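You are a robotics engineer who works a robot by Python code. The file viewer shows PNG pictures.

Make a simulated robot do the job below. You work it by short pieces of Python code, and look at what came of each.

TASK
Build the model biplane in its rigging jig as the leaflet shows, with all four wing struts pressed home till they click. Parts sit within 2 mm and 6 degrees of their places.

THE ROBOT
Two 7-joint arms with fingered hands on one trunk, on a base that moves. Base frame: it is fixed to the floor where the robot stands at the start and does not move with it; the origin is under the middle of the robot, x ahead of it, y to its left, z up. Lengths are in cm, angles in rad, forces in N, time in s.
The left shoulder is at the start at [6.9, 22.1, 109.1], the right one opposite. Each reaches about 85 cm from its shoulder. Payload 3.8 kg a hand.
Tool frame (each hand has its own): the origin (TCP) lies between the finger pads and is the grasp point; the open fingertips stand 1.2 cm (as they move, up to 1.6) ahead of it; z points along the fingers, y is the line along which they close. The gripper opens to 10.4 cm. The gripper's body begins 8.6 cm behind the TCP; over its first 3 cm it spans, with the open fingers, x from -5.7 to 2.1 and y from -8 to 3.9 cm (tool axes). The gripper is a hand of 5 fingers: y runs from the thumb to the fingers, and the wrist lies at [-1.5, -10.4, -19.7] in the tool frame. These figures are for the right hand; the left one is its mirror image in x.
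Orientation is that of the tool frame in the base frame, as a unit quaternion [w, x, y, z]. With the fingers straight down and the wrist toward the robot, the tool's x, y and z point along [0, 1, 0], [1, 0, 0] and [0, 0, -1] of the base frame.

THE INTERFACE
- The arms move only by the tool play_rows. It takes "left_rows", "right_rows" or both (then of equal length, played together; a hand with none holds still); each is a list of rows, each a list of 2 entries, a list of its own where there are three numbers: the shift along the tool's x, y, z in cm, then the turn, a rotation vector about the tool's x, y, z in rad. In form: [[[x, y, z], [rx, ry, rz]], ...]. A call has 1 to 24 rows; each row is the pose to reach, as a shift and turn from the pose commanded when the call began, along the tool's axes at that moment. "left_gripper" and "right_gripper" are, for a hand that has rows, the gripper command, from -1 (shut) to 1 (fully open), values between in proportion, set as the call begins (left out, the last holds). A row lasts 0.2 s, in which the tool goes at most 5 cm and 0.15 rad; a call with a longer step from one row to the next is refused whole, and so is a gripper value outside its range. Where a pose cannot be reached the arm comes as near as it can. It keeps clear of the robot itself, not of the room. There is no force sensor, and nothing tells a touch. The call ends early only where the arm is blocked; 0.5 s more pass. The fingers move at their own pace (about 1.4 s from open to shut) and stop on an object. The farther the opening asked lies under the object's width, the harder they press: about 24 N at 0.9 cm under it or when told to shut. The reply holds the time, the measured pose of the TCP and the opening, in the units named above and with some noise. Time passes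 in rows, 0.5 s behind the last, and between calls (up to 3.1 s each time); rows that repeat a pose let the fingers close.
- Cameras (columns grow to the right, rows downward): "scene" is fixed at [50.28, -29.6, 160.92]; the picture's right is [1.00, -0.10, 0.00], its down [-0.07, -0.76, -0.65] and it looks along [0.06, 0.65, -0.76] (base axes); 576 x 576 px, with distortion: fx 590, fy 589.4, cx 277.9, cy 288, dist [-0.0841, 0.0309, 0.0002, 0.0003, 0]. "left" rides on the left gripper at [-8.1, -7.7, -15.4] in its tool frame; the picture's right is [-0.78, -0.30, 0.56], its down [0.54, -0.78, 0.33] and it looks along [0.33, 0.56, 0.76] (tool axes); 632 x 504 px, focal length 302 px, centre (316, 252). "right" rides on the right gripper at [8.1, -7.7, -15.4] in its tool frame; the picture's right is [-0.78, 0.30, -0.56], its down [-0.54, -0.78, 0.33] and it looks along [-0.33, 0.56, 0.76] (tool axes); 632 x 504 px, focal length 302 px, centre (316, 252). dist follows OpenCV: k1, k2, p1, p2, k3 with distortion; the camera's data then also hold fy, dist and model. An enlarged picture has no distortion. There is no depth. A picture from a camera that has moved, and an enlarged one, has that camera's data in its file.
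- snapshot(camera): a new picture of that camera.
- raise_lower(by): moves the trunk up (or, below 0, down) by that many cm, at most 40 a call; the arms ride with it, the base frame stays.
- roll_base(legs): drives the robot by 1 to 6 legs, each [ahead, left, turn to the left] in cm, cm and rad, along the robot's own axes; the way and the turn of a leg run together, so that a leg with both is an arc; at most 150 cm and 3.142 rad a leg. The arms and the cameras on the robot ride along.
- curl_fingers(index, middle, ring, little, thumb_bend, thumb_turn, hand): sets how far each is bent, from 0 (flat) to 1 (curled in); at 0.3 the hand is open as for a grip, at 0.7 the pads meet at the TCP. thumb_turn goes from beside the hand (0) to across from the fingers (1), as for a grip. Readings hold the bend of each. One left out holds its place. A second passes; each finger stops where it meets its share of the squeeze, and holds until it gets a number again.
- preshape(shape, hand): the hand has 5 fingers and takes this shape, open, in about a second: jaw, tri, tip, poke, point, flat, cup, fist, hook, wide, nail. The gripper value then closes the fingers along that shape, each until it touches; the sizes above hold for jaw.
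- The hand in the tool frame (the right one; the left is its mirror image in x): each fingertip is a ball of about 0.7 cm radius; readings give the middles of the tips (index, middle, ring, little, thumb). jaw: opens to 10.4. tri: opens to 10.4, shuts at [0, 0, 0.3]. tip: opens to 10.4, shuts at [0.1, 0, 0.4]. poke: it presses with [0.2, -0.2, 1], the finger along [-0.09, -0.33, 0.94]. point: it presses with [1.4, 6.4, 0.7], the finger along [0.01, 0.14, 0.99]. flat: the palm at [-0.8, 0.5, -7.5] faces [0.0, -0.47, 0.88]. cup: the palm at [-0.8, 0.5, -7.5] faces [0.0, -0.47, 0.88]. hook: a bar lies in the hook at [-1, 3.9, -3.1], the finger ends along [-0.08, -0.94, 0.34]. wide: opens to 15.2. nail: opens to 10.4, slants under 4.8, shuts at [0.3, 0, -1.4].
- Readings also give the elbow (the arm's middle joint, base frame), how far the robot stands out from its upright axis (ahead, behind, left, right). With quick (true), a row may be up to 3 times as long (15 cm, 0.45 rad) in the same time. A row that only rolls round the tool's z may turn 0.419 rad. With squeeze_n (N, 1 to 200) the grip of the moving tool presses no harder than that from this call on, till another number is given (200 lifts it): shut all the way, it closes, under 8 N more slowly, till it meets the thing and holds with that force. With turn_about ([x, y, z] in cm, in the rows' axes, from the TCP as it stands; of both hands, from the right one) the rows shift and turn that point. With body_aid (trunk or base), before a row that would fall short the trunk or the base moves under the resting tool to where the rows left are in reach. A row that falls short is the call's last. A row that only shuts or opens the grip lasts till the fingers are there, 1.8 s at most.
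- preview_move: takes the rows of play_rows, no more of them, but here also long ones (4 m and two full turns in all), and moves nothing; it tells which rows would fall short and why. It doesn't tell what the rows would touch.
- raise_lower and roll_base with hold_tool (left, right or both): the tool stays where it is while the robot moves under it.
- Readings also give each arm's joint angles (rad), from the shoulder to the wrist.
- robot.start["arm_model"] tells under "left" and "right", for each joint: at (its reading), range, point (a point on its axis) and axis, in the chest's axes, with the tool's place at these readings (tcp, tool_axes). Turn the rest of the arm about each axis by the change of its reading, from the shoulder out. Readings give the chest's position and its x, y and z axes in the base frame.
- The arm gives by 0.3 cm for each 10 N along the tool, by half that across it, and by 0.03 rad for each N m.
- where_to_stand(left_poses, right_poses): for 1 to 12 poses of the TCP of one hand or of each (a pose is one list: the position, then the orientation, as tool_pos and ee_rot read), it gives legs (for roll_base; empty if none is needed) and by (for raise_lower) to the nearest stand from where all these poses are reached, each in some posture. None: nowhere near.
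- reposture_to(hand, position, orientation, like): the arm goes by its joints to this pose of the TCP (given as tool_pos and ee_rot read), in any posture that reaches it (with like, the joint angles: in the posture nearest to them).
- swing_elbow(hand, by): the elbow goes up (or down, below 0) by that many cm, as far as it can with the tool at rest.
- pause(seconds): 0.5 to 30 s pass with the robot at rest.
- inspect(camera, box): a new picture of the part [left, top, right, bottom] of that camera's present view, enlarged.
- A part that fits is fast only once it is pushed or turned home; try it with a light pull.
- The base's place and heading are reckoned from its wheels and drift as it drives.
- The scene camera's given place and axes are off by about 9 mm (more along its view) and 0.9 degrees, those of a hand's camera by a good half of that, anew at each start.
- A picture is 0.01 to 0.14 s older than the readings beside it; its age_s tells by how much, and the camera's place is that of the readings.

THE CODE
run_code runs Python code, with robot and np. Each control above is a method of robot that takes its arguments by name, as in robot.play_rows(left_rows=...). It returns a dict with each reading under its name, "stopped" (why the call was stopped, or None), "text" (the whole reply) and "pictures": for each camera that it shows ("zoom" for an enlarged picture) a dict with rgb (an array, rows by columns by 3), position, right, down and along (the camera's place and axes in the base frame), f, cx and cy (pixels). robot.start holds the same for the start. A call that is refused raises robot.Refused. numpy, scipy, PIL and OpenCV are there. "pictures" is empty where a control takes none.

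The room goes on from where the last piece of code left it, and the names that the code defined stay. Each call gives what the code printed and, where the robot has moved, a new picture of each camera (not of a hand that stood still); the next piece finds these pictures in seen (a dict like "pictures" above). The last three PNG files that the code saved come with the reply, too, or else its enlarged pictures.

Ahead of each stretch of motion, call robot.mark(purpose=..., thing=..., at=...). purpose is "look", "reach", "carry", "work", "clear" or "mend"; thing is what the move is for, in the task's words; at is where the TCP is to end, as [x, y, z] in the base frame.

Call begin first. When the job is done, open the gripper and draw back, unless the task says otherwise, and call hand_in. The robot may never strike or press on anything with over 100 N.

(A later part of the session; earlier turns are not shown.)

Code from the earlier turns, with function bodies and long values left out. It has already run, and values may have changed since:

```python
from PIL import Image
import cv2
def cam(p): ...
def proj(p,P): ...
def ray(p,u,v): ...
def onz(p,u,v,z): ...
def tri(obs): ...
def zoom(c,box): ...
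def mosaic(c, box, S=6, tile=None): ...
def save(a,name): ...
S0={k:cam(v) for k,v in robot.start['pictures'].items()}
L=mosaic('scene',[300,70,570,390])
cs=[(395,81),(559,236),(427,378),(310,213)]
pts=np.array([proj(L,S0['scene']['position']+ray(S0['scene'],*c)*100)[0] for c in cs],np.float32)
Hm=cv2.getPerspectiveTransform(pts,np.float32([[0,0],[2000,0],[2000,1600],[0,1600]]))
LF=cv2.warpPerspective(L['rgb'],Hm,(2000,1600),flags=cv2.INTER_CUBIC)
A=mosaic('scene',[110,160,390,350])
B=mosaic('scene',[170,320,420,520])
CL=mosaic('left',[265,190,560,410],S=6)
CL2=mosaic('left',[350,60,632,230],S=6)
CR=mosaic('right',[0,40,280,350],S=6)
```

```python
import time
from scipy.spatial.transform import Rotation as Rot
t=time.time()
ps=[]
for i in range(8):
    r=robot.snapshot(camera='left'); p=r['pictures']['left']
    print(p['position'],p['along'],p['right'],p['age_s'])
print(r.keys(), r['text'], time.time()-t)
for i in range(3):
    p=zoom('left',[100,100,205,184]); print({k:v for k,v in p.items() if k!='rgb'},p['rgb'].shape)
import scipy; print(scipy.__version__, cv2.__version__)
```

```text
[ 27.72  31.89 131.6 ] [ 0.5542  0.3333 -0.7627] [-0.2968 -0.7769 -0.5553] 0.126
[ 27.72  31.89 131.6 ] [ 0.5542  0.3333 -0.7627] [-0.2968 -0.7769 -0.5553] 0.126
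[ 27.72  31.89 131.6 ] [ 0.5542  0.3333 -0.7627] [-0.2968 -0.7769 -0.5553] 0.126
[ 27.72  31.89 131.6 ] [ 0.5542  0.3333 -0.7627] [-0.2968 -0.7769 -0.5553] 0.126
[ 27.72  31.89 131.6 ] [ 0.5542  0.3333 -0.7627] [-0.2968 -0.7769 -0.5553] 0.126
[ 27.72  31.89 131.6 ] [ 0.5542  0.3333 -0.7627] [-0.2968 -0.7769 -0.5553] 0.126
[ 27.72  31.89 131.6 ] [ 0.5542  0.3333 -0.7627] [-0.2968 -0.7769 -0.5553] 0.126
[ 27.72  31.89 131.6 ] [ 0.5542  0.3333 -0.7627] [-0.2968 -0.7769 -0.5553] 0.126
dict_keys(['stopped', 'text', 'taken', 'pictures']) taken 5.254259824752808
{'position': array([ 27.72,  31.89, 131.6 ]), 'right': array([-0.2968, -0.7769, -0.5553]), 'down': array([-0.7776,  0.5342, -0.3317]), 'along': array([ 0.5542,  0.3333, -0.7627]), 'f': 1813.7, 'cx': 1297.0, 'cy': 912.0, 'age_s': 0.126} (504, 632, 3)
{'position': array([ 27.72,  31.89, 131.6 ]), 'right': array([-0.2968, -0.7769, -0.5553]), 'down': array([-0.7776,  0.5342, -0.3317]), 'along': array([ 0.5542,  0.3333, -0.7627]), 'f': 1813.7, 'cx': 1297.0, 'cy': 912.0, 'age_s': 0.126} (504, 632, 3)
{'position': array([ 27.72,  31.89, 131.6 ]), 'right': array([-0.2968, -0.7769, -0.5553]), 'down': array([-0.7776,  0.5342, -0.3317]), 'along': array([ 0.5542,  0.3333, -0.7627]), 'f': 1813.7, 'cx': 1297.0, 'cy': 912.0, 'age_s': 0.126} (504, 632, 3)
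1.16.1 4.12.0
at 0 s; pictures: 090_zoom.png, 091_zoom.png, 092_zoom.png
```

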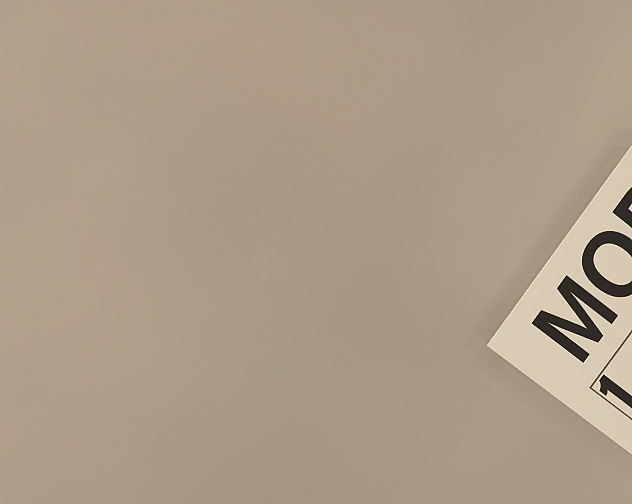

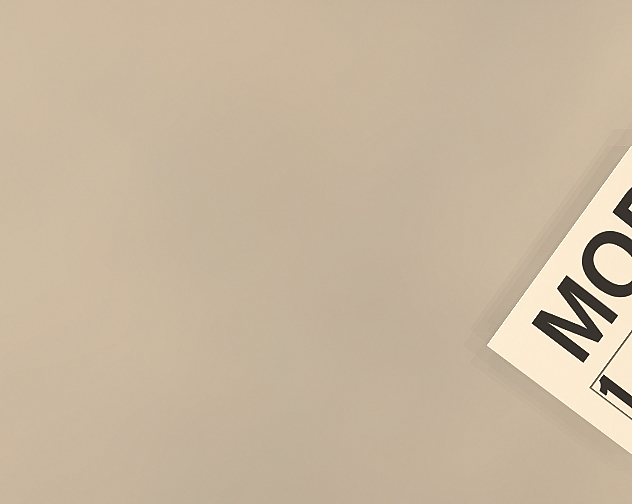

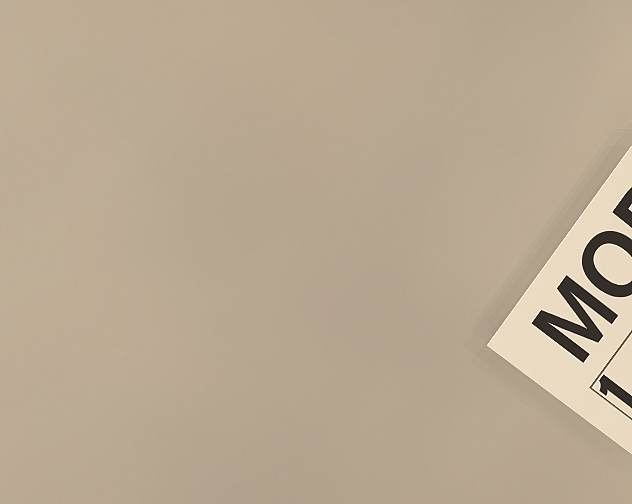

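```python
lib=r'''
import numpy as np, cv2
from scipy.optimize import least_squares
from scipy.spatial.transform import Rotation as Rot
from scipy.sparse import lil_matrix
'''
exec(lib)
VIEWS={}   # id -> dict(cam name, nominal pose)
OBS=[]     # (view id, point name, xn, yn, sigma)
def Rm(p):
    M=np.stack([p['right'],p['down'],p['along']],1);u,s,v=np.linalg.svd(M);return u@v
def vid(p,name):
    k=(name,)+tuple(np.round(p['position'],3))+tuple(np.round(p['along'],4))
    if k not in VIEWS: VIEWS[k]=dict(name=name,p=p['position'].copy(),R=Rm(p))
    return k
def add(p,name,d,s=1.5):
    k=vid(p,name)
    for n,(u,v) in d.items():
        OBS.append((k,n,(u-p['cx'])/p['f'],(v-p['cy'])/p['f'],s/p['f']))
add(A,'scene',dict(JFL=(1020,598),JFR=(1297,1060),TP_nl=(1021,721),TP_fl=(1072,706),TP_fr=(1098,750),TP_nr=(1046,767),
  tpB=(1354,815),tpS=(1434,787),R2nl=(1416,1029),R2fl=(1553,982),R2fr=(1563,1000),R2nr=(1427,1048),
  s1=(191,468),s2=(306,435),s3=(420,402),s4=(531,371),Hnl=(139,563),Hfl=(919,334),Hfr=(967,411),fB=(677,206),fS=(751,186),uB=(1120,400),uS=(1180,383),
  PL_fl=(528,690),PL_fr=(541,716)))
add(B,'scene',dict(JFR=(937,101),JNR=(166,381),lwB=(752,502),lwS=(719,437),lw1=(1113,342),lw2=(923,416),lw3=(560,558),lw4=(352,639),uw1=(1244,606),uw2=(1045,689),uw3=(666,848),uw4=(447,940)))
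add(CL,'left',dict(JFL=(571,318),JNR=(1706,224),JNL=(1141,811),TP_fl=(739,74),TP_fr=(779,27),TP_nr=(817,51),TP_nl=(777,98),s1=(797,1077),s2=(694,960),s3=(603,854),s4=(518,758),Hnl=(871,1200),Hfl=(308,545),Hfr=(385,459),fB=(240,790),fS=(198,732),uB=(385,226),uS=(351,194),
  PL_fl=(921,574),PL_fr=(953,539),PR_fl=(1366,92),PR_fr=(1400,53),PR_nr=(1527,117),PR_nl=(1490,156)))
add(CL2,'left',dict(JFR=(463,634),lwB=(1002,466),lwS=(947,527),lw1=(658,365),lw2=(821,422),lw3=(1181,548),lw4=(1427,635),uw1=(867,151),uw2=(1049,195),uw3=(1456,292),tpB=(195,729),tpS=(144,697),R2nl=(396,570),R2fl=(301,526),R2fr=(315,508),R2nr=(410,553)))
add(CR,'right',dict(JFR=(866,671),JNR=(571,1510),TP_nl=(270,455),TP_fl=(301,397),TP_fr=(409,440),TP_nr=(380,495),lwB=(1184,1116),lwS=(1103,1092),lw1=(1242,782),lw2=(1203,947),lw3=(1122,1289),lw4=(1071,1506),uw1=(1503,904),uw2=(1478,1063),uw3=(1427,1389),uw4=(1395,1594),tpB=(621,379),tpS=(655,307),R2nl=(930,572),R2fl=(969,460),R2fr=(999,473),R2nr=(961,586),
  PR_fl=(547,1125),PR_fr=(615,1141),PR_nr=(562,1285),PR_nl=(489,1270)))
LEVEL=[['JFL','JFR','JNR','JNL'],['lw1','lw2','lw3','lw4'],['uw1','uw2','uw3','uw4'],['s1','s2','s3','s4'],['Hnl','Hfl','Hfr'],['TP_nl','TP_fl','TP_fr','TP_nr'],['PL_fl','PL_fr','PR_fl','PR_fr','PR_nr','PR_nl']]
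CAL={c:np.zeros(6) for c in('scene','left','right')};PT={};VC={}
EXTRA=[]
def vpose(k,cal=None,vc=None):
    v=VIEWS[k];c=(cal or CAL)[v['name']]
    if vc is None: vc=VC.get(k,np.zeros(6))
    c=c+vc
    return v['p']+v['R']@c[:3], v['R']@Rot.from_rotvec(c[3:]).as_matrix()
def bundle(verbose=True,sp=0.03,sr=0.0012):
    names=sorted({o[1] for o in OBS});ks=[k for k in VIEWS if k[0]!='scene' and any(o[0]==k for o in OBS)]
    for n in names:
        if n not in PT:
            A_=np.zeros((3,3));b=np.zeros(3);os_=[o for o in OBS if o[1]==n]
            for o in os_:
                p,R=vpose(o[0]);d=R@[o[2],o[3],1];d/=np.linalg.norm(d);M=np.eye(3)-np.outer(d,d);A_+=M;b+=M@p
            PT[n]=np.linalg.solve(A_,b) if len({o[0] for o in os_})>1 else p+d*(78-p[2])/d[2]
    ni={n:i for i,n in enumerate(names)};cs=['scene','left','right'];ki={k:i for i,k in enumerate(ks)}
    allk=list({o[0] for o in OBS});ai={k:i for i,k in enumerate(allk)}
    ov=np.array([ai[o[0]] for o in OBS]);op=np.array([ni[o[1]] for o in OBS]);oxy=np.array([o[2:4] for o in OBS]);osig=np.array([o[4] for o in OBS])
    x0=np.concatenate([CAL[c] for c in cs]+[VC.get(k,np.zeros(6)) for k in ks]+[PT[n] for n in names])
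    o1=18+6*len(ks)
    def unpack(x): return {c:x[6*i:6*i+6] for i,c in enumerate(cs)},x[18:o1].reshape(-1,6),x[o1:].reshape(-1,3)
    def f(x):
        cal,vc,P=unpack(x)
        pr=[vpose(k,cal,vc[ki[k]] if k in ki else np.zeros(6)) for k in allk]
        pp=np.array([a for a,b in pr]);RR=np.array([b for a,b in pr])
        q=np.einsum('nij,ni->nj',RR[ov],P[op]-pp[ov])
        e=(q[:,:2]/q[:,2:]-oxy)/osig[:,None]
        e=e/(1+(e**2).sum(1,keepdims=True)/9)**0.25
        res=[e.ravel(),cal['scene']/np.array([.5,.5,.8,.009,.009,.009]),cal['left']/np.array([.3]*3+[.005]*3),cal['right']/np.array([.3]*3+[.005]*3),(vc/np.array([sp]*3+[sr]*3)).ravel()]
        for g in LEVEL:
            z=np.array([P[ni[n],2] for n in g if n in ni])
            if len(z)>1: res.append((z-z.mean())/0.02)
        for ex in EXTRA: res.append(np.atleast_1d(ex(cal,{n:P[i] for n,i in ni.items()})))
        return np.concatenate(res)
    s=least_squares(f,x0,x_scale='jac',max_nfev=30)
    cal,vc,P=unpack(s.x)
    for c in cs: CAL[c]=cal[c].copy()
    for k in ks: VC[k]=vc[ki[k]].copy()
    for n in names: PT[n]=P[ni[n]].copy()
    e=np.linalg.norm(s.fun[:2*len(OBS)].reshape(-1,2),axis=1)
    if verbose:
        sd=np.sqrt(np.diag(np.linalg.pinv(s.jac.T@s.jac)))
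        print('rms',np.sqrt((e**2).mean()).round(2),'bad',[(o[0][0],o[1],round(x,1)) for o,x in zip(OBS,e) if x>2.6])
        for i,c in enumerate(cs): print(c,CAL[c].round(4),'sd',sd[6*i:6*i+6].round(4))
def fix(p,name):
    k=vid(p,name);pos,R=vpose(k);q=dict(p);q.update(position=pos,right=R[:,0],down=R[:,1],along=R[:,2]);return q
np.set_printoptions(suppress=True,linewidth=150,precision=4)
bundle()
for n in PT: print(n,PT[n].round(2))
```

```text
rms 0.51 bad []
scene [ 0.4121 -0.3645 -0.5098 -0.0022  0.006  -0.0093] sd [0.3368 0.3164 0.5973 0.0027 0.0031 0.0028]
left [ 0.2972 -0.0942 -0.2767 -0.001  -0.0001  0.006 ] sd [0.2318 0.2439 0.2105 0.0029 0.0028 0.003 ]
right [-0.3758 -0.1191  0.0626 -0.0078 -0.0009 -0.0045] sd [0.2174 0.2076 0.2107 0.0029 0.0031 0.0031]
Hfl [56.54 54.78 83.53]
Hfr [57.74 51.07 83.53]
Hnl [32.2  46.54 83.53]
JFL [58.72 43.51 82.85]
JFR [64.63 25.7  82.85]
JNL [37.62 36.32 82.85]
JNR [43.63 18.64 82.85]
PL_fl [44.14 37.49 86.78]
PL_fr [44.51 36.41 86.79]
PR_fl [49.05 22.8  86.78]
PR_fr [49.43 21.73 86.79]
PR_nl [46.07 21.81 86.78]
PR_nr [46.44 20.72 86.78]
R2fl [71.99 27.49 83.19]
R2fr [72.14 26.77 83.29]
R2nl [67.92 26.11 83.39]
R2nr [68.12 25.43 83.39]
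TP_fl [59.26 34.69 87.85]
TP_fr [59.82 33.03 87.84]
TP_nl [57.79 34.18 87.85]
TP_nr [58.35 32.54 87.85]
fB [49.01 58.57 86.16]
fS [51.44 59.38 86.16]
lw1 [67.83 17.09 83.89]
lw2 [62.67 15.36 83.89]
lw3 [53.28 12.21 83.89]
lw4 [48.12 10.48 83.88]
lwB [58.13 13.33 83.89]
lwS [57.5  15.21 83.9 ]
s1 [34.61 45.36 88.53]
s2 [37.91 46.49 88.53]
s3 [41.2  47.58 88.53]
s4 [44.5  48.71 88.53]
tpB [67.43 33.79 83.35]
tpS [69.88 34.61 83.35]
uB [61.89 46.15 88.36]
uS [63.77 46.76 88.34]
uw1 [69.68  9.48 83.86]
uw2 [64.51  7.76 83.86]
uw3 [55.14  4.6  83.86]
uw4 [49.98  2.87 83.86]
at 0 s; pictures: none, as the robot has not moved
```

```python
def jigframe():
    global JO,JR,JA
    d=(PT['JFL']-PT['JNL'])+(PT['JFR']-PT['JNR']); e=(PT['JFL']-PT['JFR'])+(PT['JNL']-PT['JNR'])
    JA=np.arctan2(d[1]-e[0],d[0]+e[1])
    JR=Rot.from_rotvec([0,0,JA]).as_matrix();JO=(PT['JNL']+PT['JNR'])/2
def J(P): return (np.array(P)-JO)@JR
def W(p): return JO+np.array(p,float)@JR.T
jigframe();print(JA,JO)
for n in PT: print(n,J(PT[n]).round(2),end='; ')
print()
def refix():
    global fA,fB,fCL,fCL2,fCR
    fA=fix(A,'scene');fB=fix(B,'scene');fCL=fix(CL,'left');fCL2=fix(CL2,'left');fCR=fix(CR,'right')
refix()
def T(name,*obs):
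    P,e=tri([(obs[i],*obs[i+1]) for i in range(0,len(obs),2)]);print(name,J(P).round(2),'err',np.round(e,2));return J(P)
def Z(name,p,uv,z):
    P=J(onz(p,uv[0],uv[1],JO[2]+z));print(name,P.round(2));return P
def crop(p,box,s=3,name=None,grid=True):
    l,t,r,b=box
    im=cv2.resize(p['rgb'][t:b,l:r],None,fx=s,fy=s,interpolation=cv2.INTER_CUBIC)
    q=dict(p);q.update(rgb=im,f=p['f']*s,cx=(p['cx']-l+.5)*s-.5,cy=(p['cy']-t+.5)*s-.5)
    if name: save(q,name)
    return q
a1=crop(fA,[900,90,1260,620],2);c1=crop(fCL,[50,130,560,660],2)
save(np.concatenate([a1['rgb'],c1['rgb']],1),'u.png')
c2=crop(fCL,[1080,260,1380,530],3);c3=crop(fCR,[0,1000,300,1270],3)
save(np.concatenate([c2['rgb'],c3['rgb']],1),'c.png')
```

```text
0.3251642333661578 [40.6275 27.4804 82.849 ]
Hfl [23.8  20.78  0.68]; Hfr [23.75 16.89  0.68]; Hnl [-1.9  20.75  0.68]; JFL [22.26  9.41  0.  ]; JFR [22.17 -9.36  0.  ]; JNL [-0.02  9.34  0.  ]; JNR [ 0.02 -9.34 -0.  ]; PL_fl [6.53 8.36 3.93]; PL_fr [6.53 7.22 3.94]; PR_fl [ 6.48 -7.12  3.93]; PR_fr [ 6.5  -8.26  3.94]; PR_nl [ 3.35 -7.11  3.94]; PR_nr [ 3.35 -8.27  3.93]; R2fl [ 29.72 -10.01   0.34]; R2fr [ 29.64 -10.74   0.44]; R2nl [ 25.42 -10.02   0.54]; R2nr [ 25.4  -10.72   0.54]; TP_fl [19.96  0.88  5.  ]; TP_fr [19.96 -0.87  4.99]; TP_nl [18.4   0.86  5.  ]; TP_nr [18.41 -0.87  5.  ]; fB [17.87 26.78  3.31]; fS [20.44 26.78  3.31]; lw1 [ 22.46 -18.53   1.04]; lw2 [ 17.01 -18.53   1.04]; lw3 [  7.12 -18.51   1.04]; lw4 [  1.67 -18.5    1.04]; lwB [ 12.06 -19.     1.04]; lwS [ 12.07 -17.02   1.05]; s1 [ 0.01 18.86  5.68]; s2 [ 3.49 18.88  5.68]; s3 [ 6.97 18.87  5.68]; s4 [10.45 18.88  5.68]; tpB [27.41 -2.58  0.5 ]; tpS [30.   -2.59  0.5 ]; uB [26.11 10.9   5.51]; uS [28.09 10.88  5.49]; uw1 [ 21.78 -26.34   1.02]; uw2 [ 16.33 -26.32   1.01]; uw3 [  6.44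 -26.32   1.01]; uw4 [  1.   -26.31   1.01];
at 0 s; pictures: u.png, c.png
```

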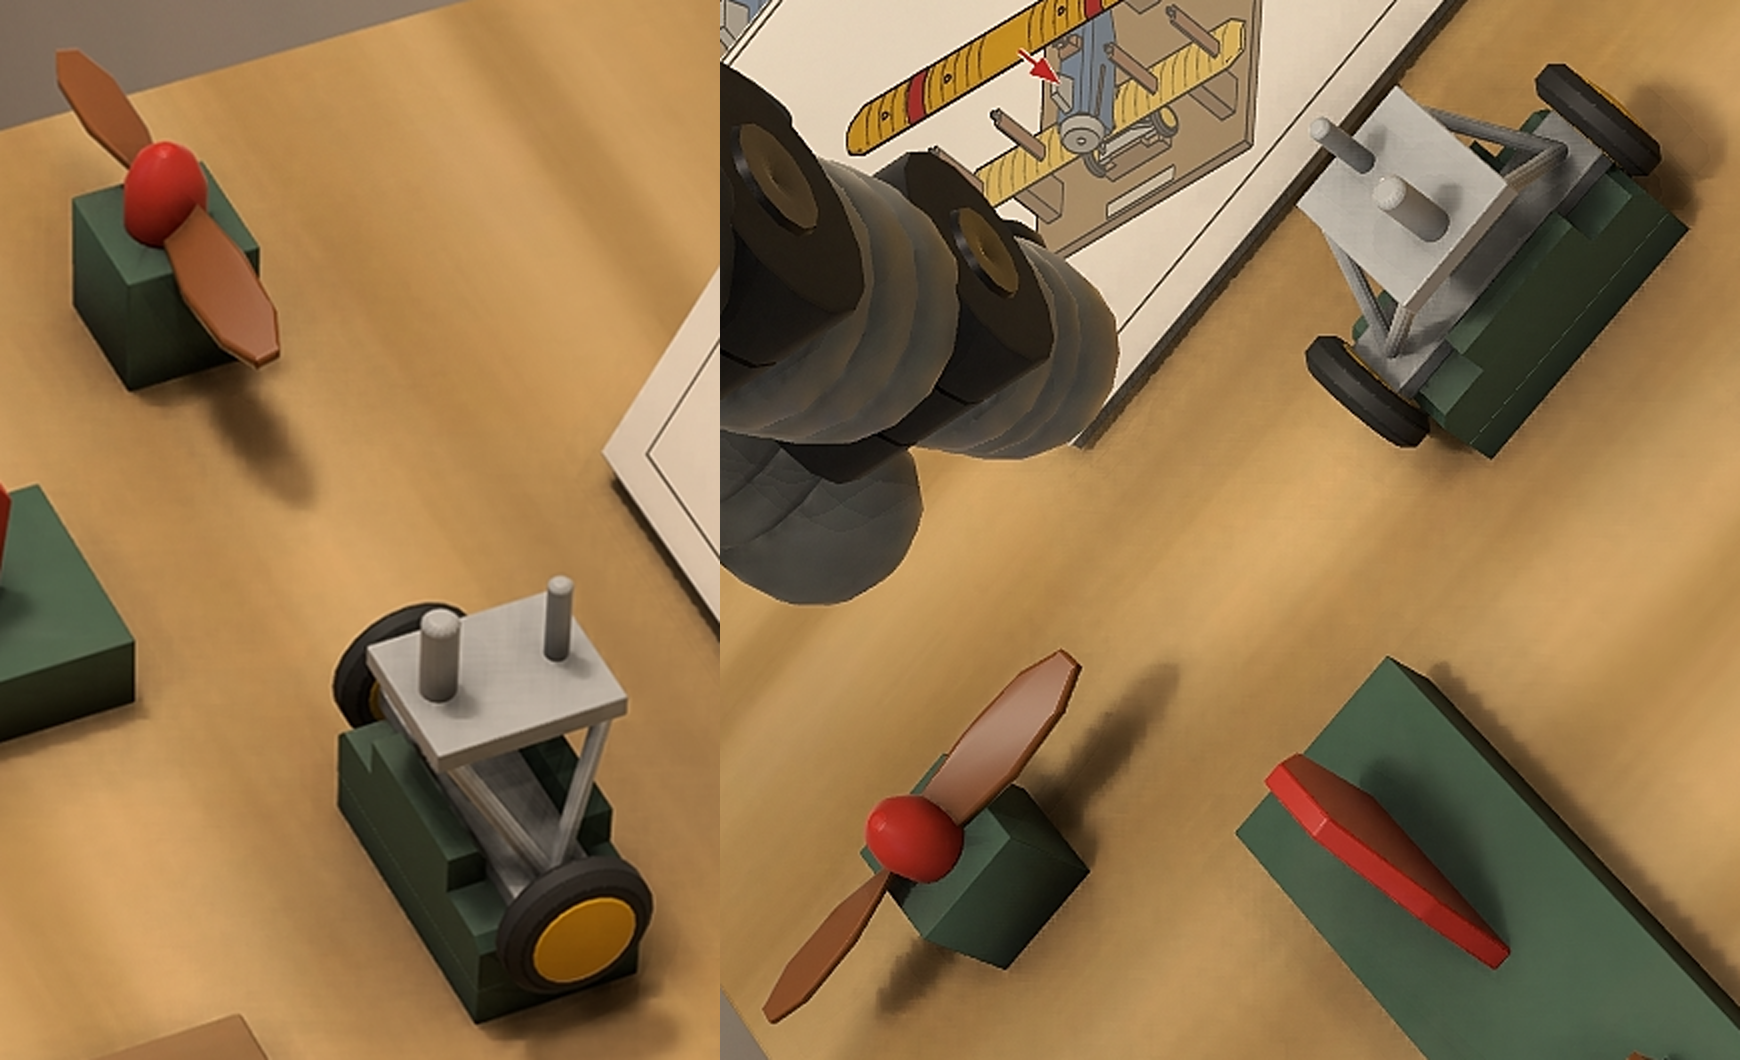

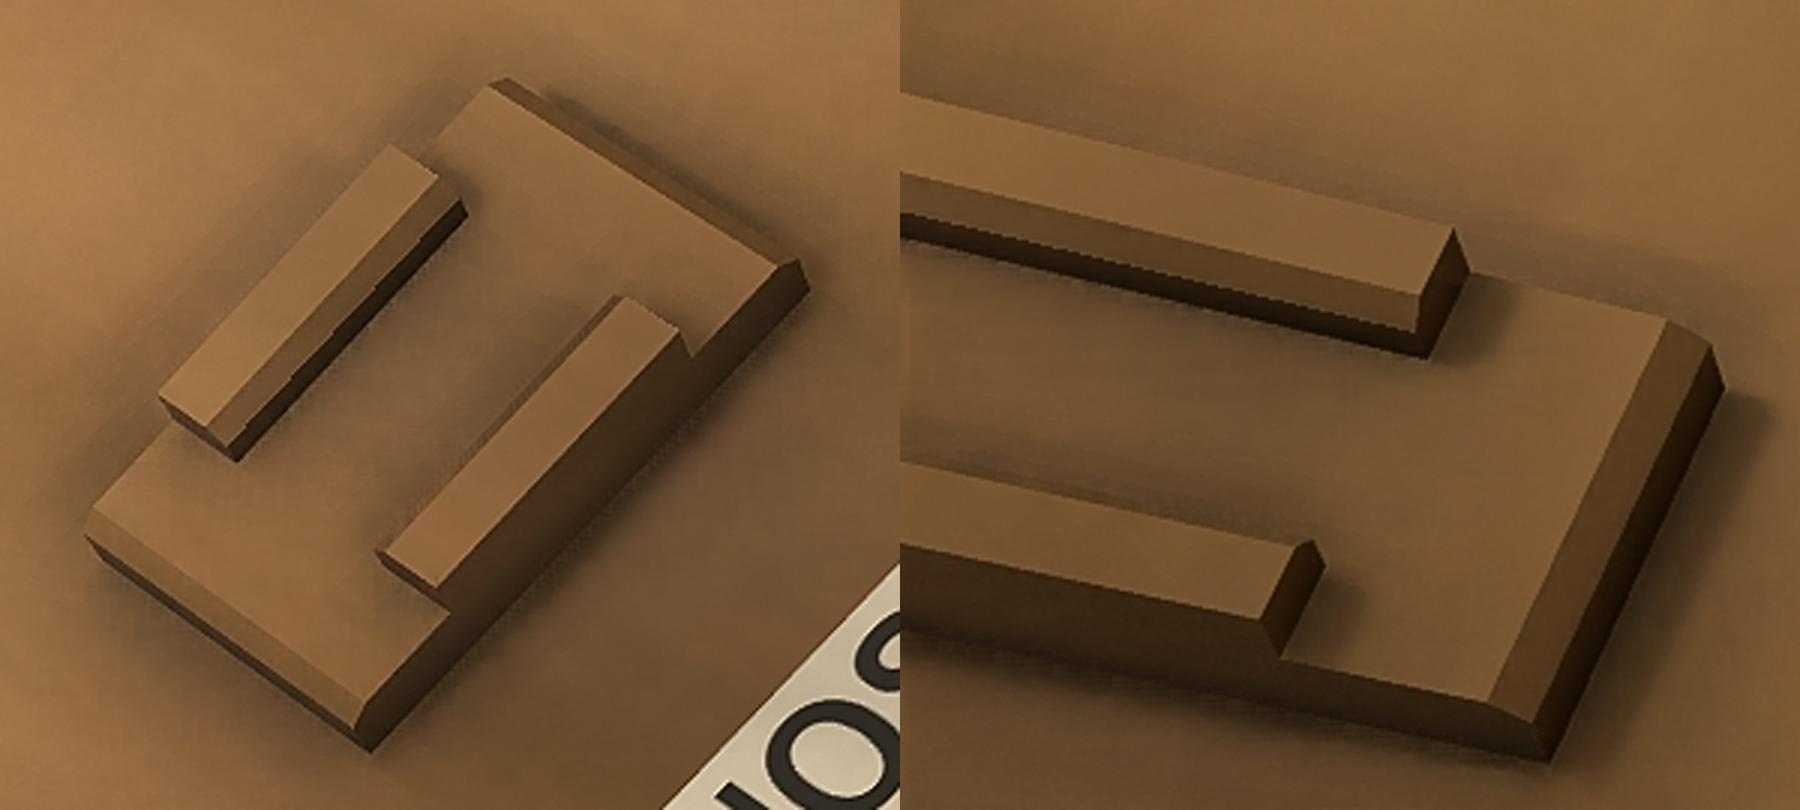

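```python
o=720
T('plate nl',a1,(367,649),c1,(1405-o,307));T('plate nr',a1,(440,754),c1,(1508-o,184));T('plate fr',a1,(627,697),c1,(1398-o,86));Z('plate fl',c1,(1297-o,203),4)
T('plate nr bot',a1,(441,771),c1,(1519-o,198))
T('hold nl bot',a1,(338,805),c1,(1491-o,458));T('hold nr bot',a1,(478,1022),c1,(1688-o,229))
T('cheek nl top',a1,(371,745),c1,(1462-o,355));T('cheek nr top',a1,(447,862),c1,(1590-o,214))
T('prop hold nr top',a1,(128,284),c1,(1016-o,786));T('prop hold nl top',a1,(73,199),c1,(924-o,937));T('prop hold nr bot',a1,(130,389),c1,(1089-o,872))
T('blade r',a1,(268,358),c1,(1070-o,658));T('blade l',a1,(68,50),c1,(770-o,1016));T('spinner c',a1,(165,190),c1,(912-o,838))
o=900
T('cheek far  far-r',c2,(391,145),c3,(1453-o,228));T('cheek far near-r',c2,(438,176),c3,(1419-o,294));T('cheek far near-r bot',c2,(467,214),c3,(1427-o,358))
T('cheek near near-r',c2,(678,328),c3,(1260-o,618));T('cheek near far-r',c2,(626,297),c3,(1294-o,546));T('cheek near bot',c2,(693,357),c3,(1281-o,657))
T('cradle nr top',c2,(777,267),c3,(1490-o,701));T('cradle nr ch',c2,(799,260),c3,(1534-o,724));T('cradle nr bot',c2,(809,290),c3,(1550-o,762));T('cradle fr top',c2,(490,85),c3,(1666-o,319))
Z('cradle nl bot',c2,(372,752),0)
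print('fus');T('fin top f',fA,(838,320),fCL,(349,546));T('fin top r',fA,(876,311),fCL,(335,511));T('fin lead',fA,(783,418),fCL,(441,611))
T('pilot head',fA,(662,406),fCL,(484,681));T('pilot nr bot',fA,(658,474),fCL,(546,685));
T('pit nl',fA,(357,270),fCL,(411,1084));T('pit fl',fA,(393,261),fCL,(386,1047));T('pit fr',fA,(409,294),fCL,(427,1008));T('pit nr',fA,(373,304),fCL,(453,1043))
T('pylon nr top',fA,(213,297),fCL,(529,1208));T('pylon fr top',fA,(272,283),fCL,(488,1130));T('pylon nr bot',fA,(205,338),fCL,(558,1222))
T('tail fr',fA,(769,195),fCL,(208,714));T('tail fl',fA,(760,179),fCL,(187,731));
T('kink r',fA,(443,289),fCL,(417,968))
T('leaf l',fA,(1203,317),fCL,(229,351));T('leaf r',fCR,(1432,597),fCL2,(500,192))
T('table near r',fB,(215,1100),fCR,(1490,1700))
a2=crop(fA,[130,160,790,620],2,'a2.png');c4=crop(fCL,[170,640,920,1320],2,'c4.png')
```

```text
plate nl [25.56 12.18  4.04] err [0.01 0.01]
plate nr [25.56  9.64  4.08] err [0.02 0.02]
plate fr [28.67  9.62  4.09] err [0.01 0.01]
plate fl [28.8  12.16  4.  ]
plate nr bot [25.62  9.72  3.61] err [0.04 0.04]
hold nl bot [25.78 13.48 -0.6 ] err [0. 0.]
hold nr bot [25.8   8.39 -0.63] err [0.02 0.02]
cheek nl top [25.76 12.31  1.83] err [0.03 0.03]
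cheek nr top [25.52  9.22  2.13] err [0.08 0.08]
prop hold nr top [26.17 22.55  2.88] err [0.11 0.11]
prop hold nl top [26.6  25.94  1.76] err [0.01 0.01]
prop hold nr bot [26.63 23.67 -0.6 ] err [0.01 0.01]
blade r [27.75 20.64  2.19] err [0.01 0.01]
blade l [27.77 28.93  2.22] err [0.03 0.03]
spinner c [27.75 24.81  2.39] err [0.03 0.03]
cheek far  far-r [ 6.5  -1.34  1.81] err [0. 0.]
cheek far near-r [ 6.03 -1.33  1.81] err [0. 0.]
cheek far near-r bot [ 5.88 -1.33  1.13] err [0.01 0.01]
cheek near near-r [ 3.76 -1.34  1.82] err [0.01 0.01]
cheek near far-r [ 4.24 -1.33  1.8 ] err [0. 0.]
cheek near bot [ 3.74 -1.34  1.15] err [0. 0.]
cradle nr top [ 3.77 -2.33  1.05] err [0. 0.]
cradle nr ch [ 3.75 -2.52  0.81] err [0. 0.]
cradle nr bot [ 3.75 -2.51  0.09] err [0. 0.]
cradle fr top [ 6.48 -2.33  1.15] err [0.01 0.01]
cradle nl bot [3.79 2.6  0.  ]
fus
fin top f [20.28 18.97  4.01] err [0.05 0.05]
fin top r [21.35 18.51  4.34] err [0.09 0.09]
fin lead [18.32 18.93  0.63] err [0.01 0.01]
pilot head [14.4  18.9   2.69] err [0.01 0.01]
pilot nr bot [13.81 18.01  0.79] err [0.01 0.01]
pit nl [ 7.46 27.62  3.56] err [0.01 0.01]
pit fl [ 8.65 27.57  3.59] err [0.04 0.04]
pit fr [ 8.63 26.01  3.46] err [0. 0.]
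pit nr [ 7.45 26.01  3.44] err [0.02 0.02]
pylon nr top [ 2.6  26.31  5.14] err [0.1 0.1]
pylon fr top [ 4.43 25.8   5.54] err [0.03 0.03]
pylon nr bot [ 2.24 26.54  3.49] err [0.02 0.02]
tail fr [20.81 26.27  3.12] err [0.06 0.06]
tail fl [20.87 27.11  3.19] err [0.01 0.01]
kink r [ 9.57 25.47  3.72] err [0.06 0.06]
leaf l [32.88 18.52 -0.07] err [0.07 0.07]
leaf r [ 32.8  -22.93  -0.18] err [0.02 0.02]
table near r [ -3.47 -28.31   3.77] err [1.71 1.71]
at 0 s; pictures: a2.png, c4.png
```

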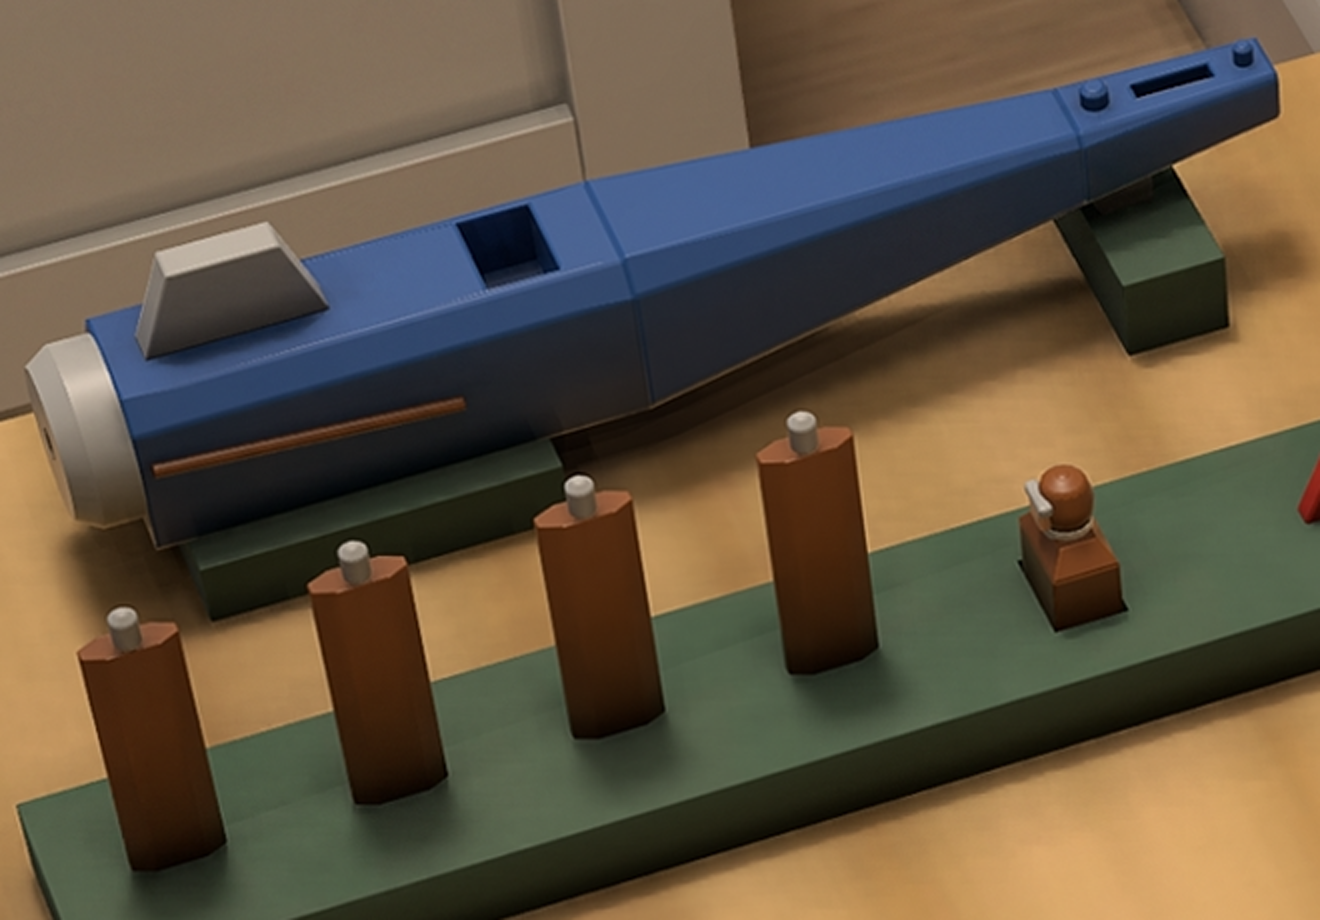

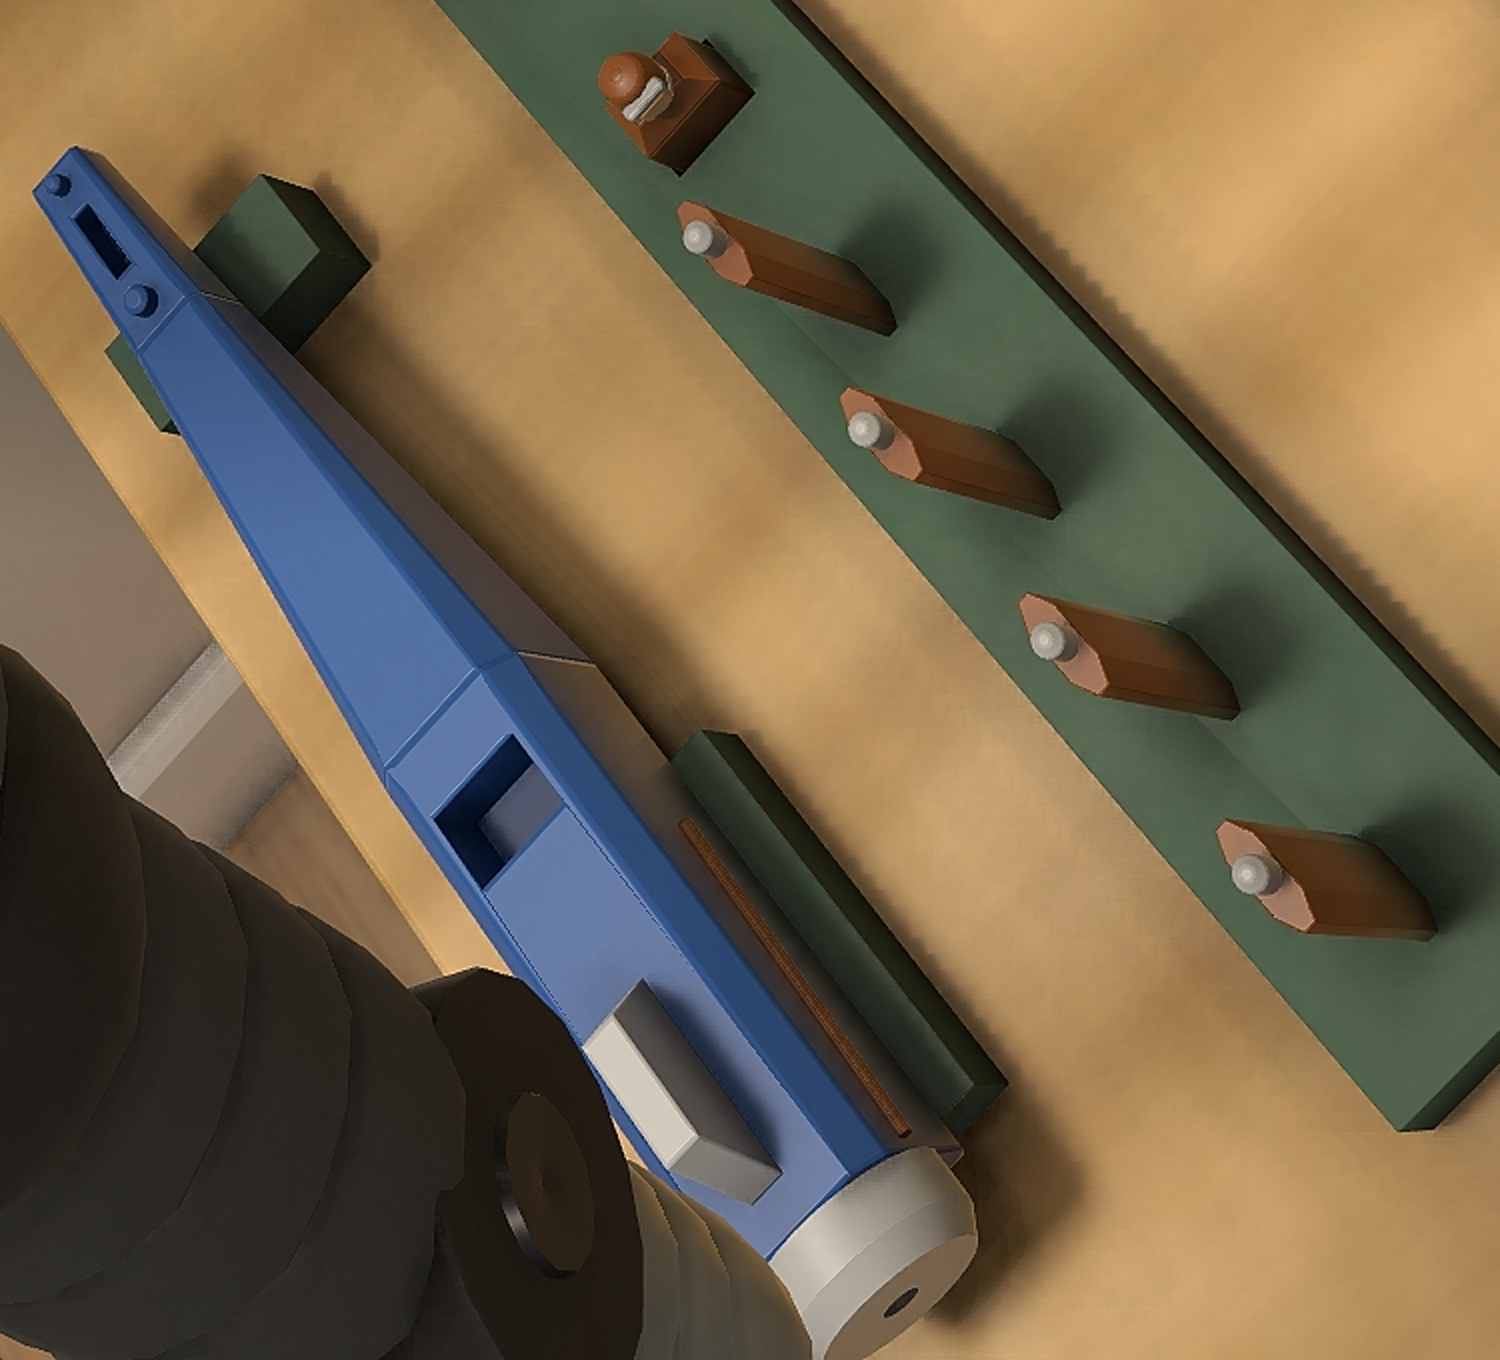

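```python
AM=robot.start['arm_model']
def fk(h,q,full=False):
    m=AM[h];Rr=np.eye(3);t=np.zeros(3);pts=[];axs=[]
    for i in range(7):
        a=Rr@np.array(m['axis'][i]);p=Rr@np.array(m['point'][i])+t;pts.append(p);axs.append(a)
        Q=Rot.from_rotvec(a/np.linalg.norm(a)*(q[i]-m['at'][i])).as_matrix()
        Rr=Q@Rr;t=Q@(t-p)+p
    P=Rr@np.array(m['tcp'])+t;R=Rr@np.array(m['tool_axes']).T
    return (P,R,np.array(pts),np.array(axs)) if full else (P,R)
def ik(h,P,R,q0,chest,w=0.02,qref=None):
    cp,cR=chest;Pc=cR.T@(P-cp);Rc=cR.T@R
    rg=np.array(AM[h]['range']);mid=rg.mean(1);half=(rg[:,1]-rg[:,0])/2
    def f(q):
        p,r=fk(h,q)
        return np.concatenate([(p-Pc),30*Rot.from_matrix(r@Rc.T).as_rotvec(),w*5*((q-mid)/half)**3,w*(q-(q0 if qref is None else qref))])
    s=least_squares(f,np.clip(q0,rg[:,0]+.02,rg[:,1]-.02),bounds=(rg[:,0]+.01,rg[:,1]-.01),max_nfev=60)
    return s.x,np.linalg.norm(s.fun[:6]),np.minimum(s.x-rg[:,0],rg[:,1]-s.x)
st=robot.start
chest0=(np.array(st['chest position']),np.array(st['chest axes']).T)
def Rdown(yaw):  # tool y along jig direction yaw (0=+u), z down, in jig axes
    y=np.array([np.cos(yaw),np.sin(yaw),0]);z=np.array([0,0,-1.]);return np.stack([np.cross(y,z),y,z],1)
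def Ry(a): return Rot.from_rotvec([0,a,0]).as_matrix()
def Rz(a): return Rot.from_rotvec([0,0,a]).as_matrix()
def Rx(a): return Rot.from_rotvec([a,0,0]).as_matrix()
pi=np.pi
tasks={'left':[('uc',[27.1,10.9,4],Rdown(0)),('uc2',[5.1,0,4],Rdown(0)),('fus',[7,26.8,2],Rdown(-pi/2)),('fus2',[8,0,6],Rdown(-pi/2)),('fin',[20.5,18.9,3],Rdown(-pi/2)),('fin2',[20,0,10],Rdown(-pi/2)),('st',[0,18.9,4],Rdown(-pi/2)),('st2',[4.6,-10.4,8],Rdown(-pi/2)),('st3',[4.6,-10.4,8],Rdown(0)),('prop',[27.75,24.8,2.4],Rdown(0)),('prop45',[27.75,24.8,2.4],Ry(.6)@Rdown(0)),('prop2',[-1,0,6.3],Ry(.6-pi/2)@Rdown(0))],
'right':[('lw',[12,-18.2,.7],Rdown(pi/2)),('lw2',[5,0,4.5],Rdown(0)),('uw',[11.4,-26,.7],Rdown(pi/2)),('uw2',[5,0,10],Rdown(0)),('tp',[28.7,-2.6,.3],Rdown(0)),('tp2',[19,0,8],Rdown(0)),('uc',[27.1,10.9,4],Rdown(0)),('st',[4.6,-5,8],Rdown(pi/2)),('st1',[3,18.9,4],Rdown(pi/2))]}
def evalstand(bu,bv,byaw,dz):
    Rb=Rz(byaw);ch=(np.array([bu,bv,-JO[2]])+Rb@(chest0[0]+[0,0,dz]),Rb@chest0[1])
    print('stand',bu,bv,byaw,dz)
    for h in tasks:
        q0=np.array(AM[h]['at']);out=[]
        for n,P,R in tasks[h]:
            q,e,m=ik(h,np.array(P,float),R,q0,ch)
            out.append(f"{n}:{e:.1f}/J{m.argmin()+1} {m.min():.2f}")
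        print(' ',h,' | '.join(out))
print(J([0,0,0]))
b0=J([0,0,0])
evalstand(b0[0],b0[1],-JA,0)
for bu,bv,dz in[(-42,0,0),(-38,3,0),(-38,3,10),(-34,3,10),(-38,3,20)]: evalstand(bu,bv,0,dz)
print('table edge',Z('e1',fCL,(1000,1290),-.62),Z('e2',fCL,(1740,550),-.62),Z('e3',fCR,(1497,1850),-.62))
```

```text
[-47.2776 -13.0614 -82.849 ]
stand -47.277551818224254 -13.06138280614453 -0.3251642333661578 0
  left uc:0.0/J6 0.76 | uc2:0.0/J4 0.13 | fus:0.0/J6 0.35 | fus2:0.0/J6 0.61 | fin:0.0/J6 0.30 | fin2:0.0/J6 0.44 | st:0.0/J6 0.34 | st2:0.0/J4 0.58 | st3:0.0/J4 0.23 | prop:0.0/J6 0.84 | prop45:3.9/J4 0.16 | prop2:3.9/J4 0.01
  right lw:3.9/J3 0.01 | lw2:0.0/J2 0.01 | uw:5.2/J3 0.01 | uw2:0.0/J2 0.01 | tp:11.3/J2 0.01 | tp2:6.3/J2 0.01 | uc:17.9/J2 0.01 | st:13.5/J7 0.01 | st1:14.2/J2 0.01
stand -42 0 0 0
  left uc:0.0/J6 0.65 | uc2:2.0/J1 0.01 | fus:0.0/J6 0.53 | fus2:0.0/J6 0.66 | fin:0.0/J6 0.47 | fin2:0.0/J6 0.55 | st:0.0/J4 0.46 | st2:0.0/J2 0.71 | st3:9.8/J1 0.01 | prop:0.0/J6 0.79 | prop45:2.5/J4 0.16 | prop2:0.0/J4 0.16
  right lw:15.7/J3 0.01 | lw2:0.0/J4 0.41 | uw:19.2/J3 0.01 | uw2:0.0/J4 0.42 | tp:0.0/J2 0.63 | tp2:0.0/J6 0.76 | uc:0.0/J2 0.20 | st:10.8/J3 0.01 | st1:5.5/J7 0.01
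stand -38 3 0 0
  left uc:0.0/J6 0.63 | uc2:4.2/J2 0.01 | fus:0.0/J6 0.59 | fus2:0.0/J6 0.69 | fin:0.0/J6 0.53 | fin2:0.0/J6 0.60 | st:0.0/J4 0.29 | st2:0.0/J2 0.67 | st3:12.1/J1 0.01 | prop:0.0/J6 0.70 | prop45:0.0/J6 0.42 | prop2:0.0/J4 0.19
  right lw:16.2/J3 0.01 | lw2:0.0/J4 0.22 | uw:20.3/J3 0.01 | uw2:0.0/J4 0.23 | tp:0.0/J5 0.74 | tp2:0.0/J6 0.66 | uc:0.0/J2 0.45 | st:10.4/J3 0.01 | st1:3.6/J7 0.01
stand -38 3 0 10
  left uc:0.0/J6 0.73 | uc2:0.0/J6 0.25 | fus:0.0/J6 0.68 | fus2:0.0/J4 0.76 | fin:0.0/J6 0.61 | fin2:0.0/J2 0.70 | st:0.0/J4 0.37 | st2:0.0/J2 0.66 | st3:13.9/J1 0.01 | prop:0.0/J6 0.86 | prop45:0.1/J4 0.17 | prop2:0.0/J4 0.45
  right lw:13.5/J3 0.01 | lw2:0.0/J4 0.30 | uw:10.9/J3 0.01 | uw2:0.0/J4 0.24 | tp:0.0/J5 0.60 | tp2:0.0/J5 0.58 | uc:0.0/J2 0.40 | st:7.4/J3 0.01 | st1:2.6/J7 0.01
stand -34 3 0 10
  left uc:0.0/J6 0.66 | uc2:0.0/J6 0.28 | fus:0.0/J4 0.58 | fus2:0.0/J4 0.60 | fin:0.0/J6 0.65 | fin2:0.0/J6 0.71 | st:0.0/J4 0.23 | st2:0.0/J4 0.68 | st3:13.9/J1 0.01 | prop:0.0/J6 0.80 | prop45:0.0/J6 0.52 | prop2:0.0/J4 0.42
  right lw:12.7/J3 0.01 | lw2:0.0/J4 0.19 | uw:16.5/J3 0.01 | uw2:0.0/J4 0.13 | tp:0.0/J5 0.51 | tp2:0.0/J5 0.55 | uc:0.0/J2 0.48 | st:6.0/J3 0.01 | st1:0.7/J7 0.01
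stand -38 3 0 20
  left uc:0.0/J2 0.69 | uc2:0.0/J6 0.51 | fus:0.0/J6 0.73 | fus2:0.0/J2 0.82 | fin:0.0/J6 0.69 | fin2:0.0/J2 0.60 | st:0.0/J4 0.56 | st2:0.0/J2 0.62 | st3:0.0/J6 0.37 | prop:0.0/J2 0.87 | prop45:2.2/J4 0.16 | prop2:0.0/J6 0.72
  right lw:6.6/J3 0.01 | lw2:0.0/J5 0.15 | uw:7.6/J3 0.01 | uw2:0.0/J5 0.27 | tp:0.0/J5 0.51 | tp2:0.0/J5 0.39 | uc:0.0/J2 0.28 | st:5.3/J3 0.01 | st1:2.0/J7 0.01
e1 [-4.95 20.12 -0.62]
e2 [-4.92 -3.57 -0.62]
e3 [ -4.59 -30.45  -0.62]
table edge [-4.9527 20.1218 -0.62  ] [-4.9225 -3.5731 -0.62  ] [ -4.5895 -30.4453  -0.62  ]
at 0 s; pictures: none, as the robot has not moved
```

```python
def rod(a,t):
    K=np.array([[0,-a[2],a[1]],[a[2],0,-a[0]],[-a[1],a[0],0]]);return np.eye(3)+np.sin(t)*K+(1-np.cos(t))*K@K
AMn={h:dict(at=np.array(m['at']),ax=np.array(m['axis'])/np.linalg.norm(m['axis'],axis=1)[:,None],pt=np.array(m['point']),tcp=np.array(m['tcp']),R=Rot.from_matrix(np.array(m['tool_axes']).T).as_matrix(),rg=np.array(m['range'])) for h,m in AM.items()}
def fk(h,q):
    m=AMn[h];Rr=np.eye(3);t=np.zeros(3);pts=[];axs=[]
    for i in range(7):
        a=Rr@m['ax'][i];p=Rr@m['pt'][i]+t;pts.append(p);axs.append(a)
        Q=rod(a,q[i]-m['at'][i]);Rr=Q@Rr;t=Q@(t-p)+p
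    return Rr@m['tcp']+t,Rr@m['R'],np.array(pts),np.array(axs)
def ik(h,P,R,q0,chest,n=60,g=0.15):
    cp,cR=chest;Pc=cR.T@(P-cp);Rc=cR.T@R;rg=AMn[h]['rg'];q=np.array(q0,float)
    for it in range(n):
        p,r,pts,axs=fk(h,q)
        e=np.concatenate([Pc-p,30*Rot.from_matrix(Rc@r.T).as_rotvec()])
        Jm=np.vstack([np.cross(axs,p-pts).T,30*axs.T])
        Ji=Jm.T@np.linalg.inv(Jm@Jm.T+0.5*np.eye(6))
        gr=np.exp(-(q-rg[:,0])/0.3)-np.exp(-(rg[:,1]-q)/0.3)
        dq=Ji@e+(np.eye(7)-Ji@Jm)@gr*(g if it<n-6 else 0)
        dq*=min(1,0.4/max(np.abs(dq).max(),1e-9));q=np.clip(q+dq,rg[:,0]+.01,rg[:,1]-.01)
    return q,np.linalg.norm(e),np.minimum(q-rg[:,0],rg[:,1]-q),cp+cR@pts[3]
rng=np.random.default_rng(0)
def allik(h,P,R,ch,N=14):
    rg=AMn[h]['rg'];out=[]
    for i in range(N):
        q,e,m,el=ik(h,np.array(P,float),R,rng.uniform(rg[:,0],rg[:,1]) if i else AMn[h]['at'],ch)
        if e<0.2 and not any(np.abs(q-o[0]).max()<0.9 for o in out): out.append((q,m.min(),el))
    return sorted(out,key=lambda o:-o[1])
def stand(bu,bv,byaw,dz):
    Rb=Rz(byaw);return (np.array([bu,bv,-JO[2]])+Rb@(chest0[0]+[0,0,dz]),Rb@chest0[1])
ch=stand(-42,2,0,8)
for h in tasks:
    for n,P,R in tasks[h]:
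        for q,m,el in allik(h,P,R,ch)[:3]: print(h,n,q.round(2),round(m,2),el.round(0))
```

```text
left uc [ 1.52  0.43 -1.49  1.23 -2.3   1.05 -2.18] 0.56 [-8. 34. 28.]
left uc2 [ 1.79  0.4  -1.9   1.99  0.79 -1.36  1.78] 0.52 [-7. 33. 34.]
left uc2 [ 1.9   0.36 -2.    1.99 -2.3   1.29 -1.29] 0.52 [-7. 32. 37.]
left uc2 [ 0.49 -0.   -0.72  1.99 -0.24 -1.71  0.65] 0.29 [-25.  22.   7.]
left fus [ 1.6   1.14 -1.69  1.62  2.14 -1.05 -1.35] 0.73 [-21.  49.  31.]
left fus [ 0.81  0.97 -0.64  1.62  1.69 -1.4  -1.22] 0.61 [-23.  47.  21.]
left fus [ 0.74  0.9  -0.51  1.62 -1.53  1.47  1.93] 0.54 [-23.  46.  19.]
left fus2 [ 1.23  0.49 -1.11  1.61  1.47 -1.22 -0.65] 0.79 [-11.  36.  21.]
left fus2 [ 1.41  0.55 -1.34  1.61 -1.52  1.07  2.5 ] 0.5 [-10.  37.  25.]
left fin [ 1.32  0.5  -0.97  0.9   1.66 -1.42 -1.34] 0.59 [-10.  36.  24.]
left fin [ 1.31  0.5  -0.97  0.9  -1.49  1.42  1.8 ] 0.59 [-10.  36.  24.]
left fin [ 1.62 -0.39  1.66  0.9   2.15  1.7   1.02] 0.02 [-7. 16. 30.]
left fin2 [ 1.84  0.22 -1.88  0.91 -0.75  1.04  2.01] 0.62 [-6. 28. 35.]
left fin2 [ 1.49  0.2  -1.12  0.91  1.64 -1.31 -0.99] 0.6 [-7. 27. 27.]
left st [ 0.74  1.06 -0.69  2.01 -1.5   1.25  2.23] 0.5 [-25.  49.  22.]
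left st [ 0.65  1.   -0.57  2.01  1.59 -1.32 -0.91] 0.5 [-25.  48.  20.]
left st [-0.84  2.1   0.64  2.01  2.34 -0.66 -1.23] 0.31 [-20.  48.  40.]
left st2 [ 1.51  0.31 -1.44  1.57  1.55 -1.01 -0.39] 0.71 [-7. 30. 27.]
left st2 [ 1.11  0.16 -0.96  1.57 -1.99  1.37  2.66] 0.34 [-11.  26.  17.]
left st2 [ 1.89  0.27 -1.88  1.57 -1.17  0.69  2.67] 0.33 [-6. 29. 36.]
left st3 [ 1.79  0.07 -1.77  1.74 -2.23  1.47 -1.38] 0.48 [-6. 23. 34.]
left st3 [ 1.82  0.07 -1.79  1.74  0.93 -1.46  1.78] 0.47 [-6. 23. 35.]
left st3 [ 0.88 -0.1  -1.02  1.74 -0.03 -1.84  1.02] 0.16 [-16.  19.  13.]
left prop [ 1.13  0.57 -0.84  1.25  0.67 -1.1   0.5 ] 0.91 [-13.  38.  20.]
left prop [ 1.36  0.68 -1.26  1.25 -2.26  0.96 -2.48] 0.52 [-12.  40.  25.]
left prop2 [-0.06  0.25 -0.98  2.1  -1.6  -0.99  1.39] 0.41 [-41.  29.   6.]
left prop2 [ 0.55  0.46 -1.49  2.1   1.91  1.53 -1.66] 0.41 [-25.  34.   8.]
right lw [ 1.64  0.91 -1.78  1.41 -0.94  1.01  1.79] 0.79 [-15. -41.  31.]
right lw [ 1.22  0.88 -1.16  1.41  1.84 -1.22 -1.24] 0.78 [-17. -41.  24.]
right lw [ 0.86  0.65 -0.53  1.41 -1.71  1.53  1.92] 0.48 [-18. -37.  17.]
right lw2 [ 1.78  0.55 -1.88  2.09 -2.39  1.35 -1.41] 0.42 [ -9. -33.  33.]
right lw2 [ 1.73  0.56 -1.83  2.09  0.73 -1.38  1.7 ] 0.42 [ -9. -33.  32.]
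right lw2 [ 0.45  0.07 -0.65  2.09 -0.18 -1.72  0.6 ] 0.28 [-26. -21.   6.]
right uw [ 1.64  1.02 -1.78  1.33 -0.87  1.11  1.62] 0.78 [-17. -43.  31.]
right uw [ 0.97  0.89 -0.74  1.33  1.71 -1.45 -1.37] 0.56 [-20. -41.  21.]
right uw [ 0.97  0.88 -0.73  1.33 -1.44  1.45  1.77] 0.56 [-20. -41.  21.]
right uw2 [ 1.89  0.57 -1.81  2.13 -2.25  1.4  -1.46] 0.38 [ -9. -34.  36.]
right uw2 [ 1.73  0.6  -1.66  2.13  0.82 -1.49  1.6 ] 0.38 [ -9. -34.  33.]
right tp [ 1.61  0.23 -1.74  0.99 -2.17  0.89 -2.1 ] 0.64 [ -6. -24.  29.]
right tp [ 1.09  0.03 -0.66  0.99  0.19 -1.17  0.57] 0.43 [-11. -19.  18.]
right tp [ 0.97 -0.28 -0.08  0.99  2.85  1.15 -2.9 ] 0.02 [-14. -12.  16.]
right tp2 [ 1.77  0.44 -1.74  1.58 -2.22  1.18 -1.81] 0.64 [ -7. -30.  33.]
right tp2 [ 1.13  0.29 -0.95  1.58  0.4  -1.52  0.9 ] 0.49 [-11. -26.  18.]
right uc [ 1.64 -0.15 -1.72  0.68 -2.12  1.   -2.08] 0.25 [ -7. -13.  30.]
right uc [ 1.42 -0.18 -1.18  0.68  0.51 -1.13  0.91] 0.22 [ -8. -12.  25.]
right st [ 1.3   0.85 -1.18  1.86  1.67 -1.16 -0.7 ] 0.65 [-16. -40.  25.]
right st [ 1.65  0.89 -1.6   1.86 -1.26  0.95  2.39] 0.61 [-14. -41.  31.]
right st [-0.97  2.39  0.91  1.86  2.34 -0.66 -0.98] 0.18 [-13. -38.  41.]
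right st1 [ 0.95 -0.03 -0.9   1.48  0.93 -1.39 -0.54] 0.37 [-14. -17.  14.]
right st1 [ 2.15 -0.08 -2.32  1.48 -0.35  0.36  2.22] 0.24 [ -7. -16.  43.]
right st1 [ 1.36  0.16 -1.39  1.48 -1.78  1.02  2.78] 0.22 [ -8. -22.  23.]
at 0 s; pictures: none, as the robot has not moved
```

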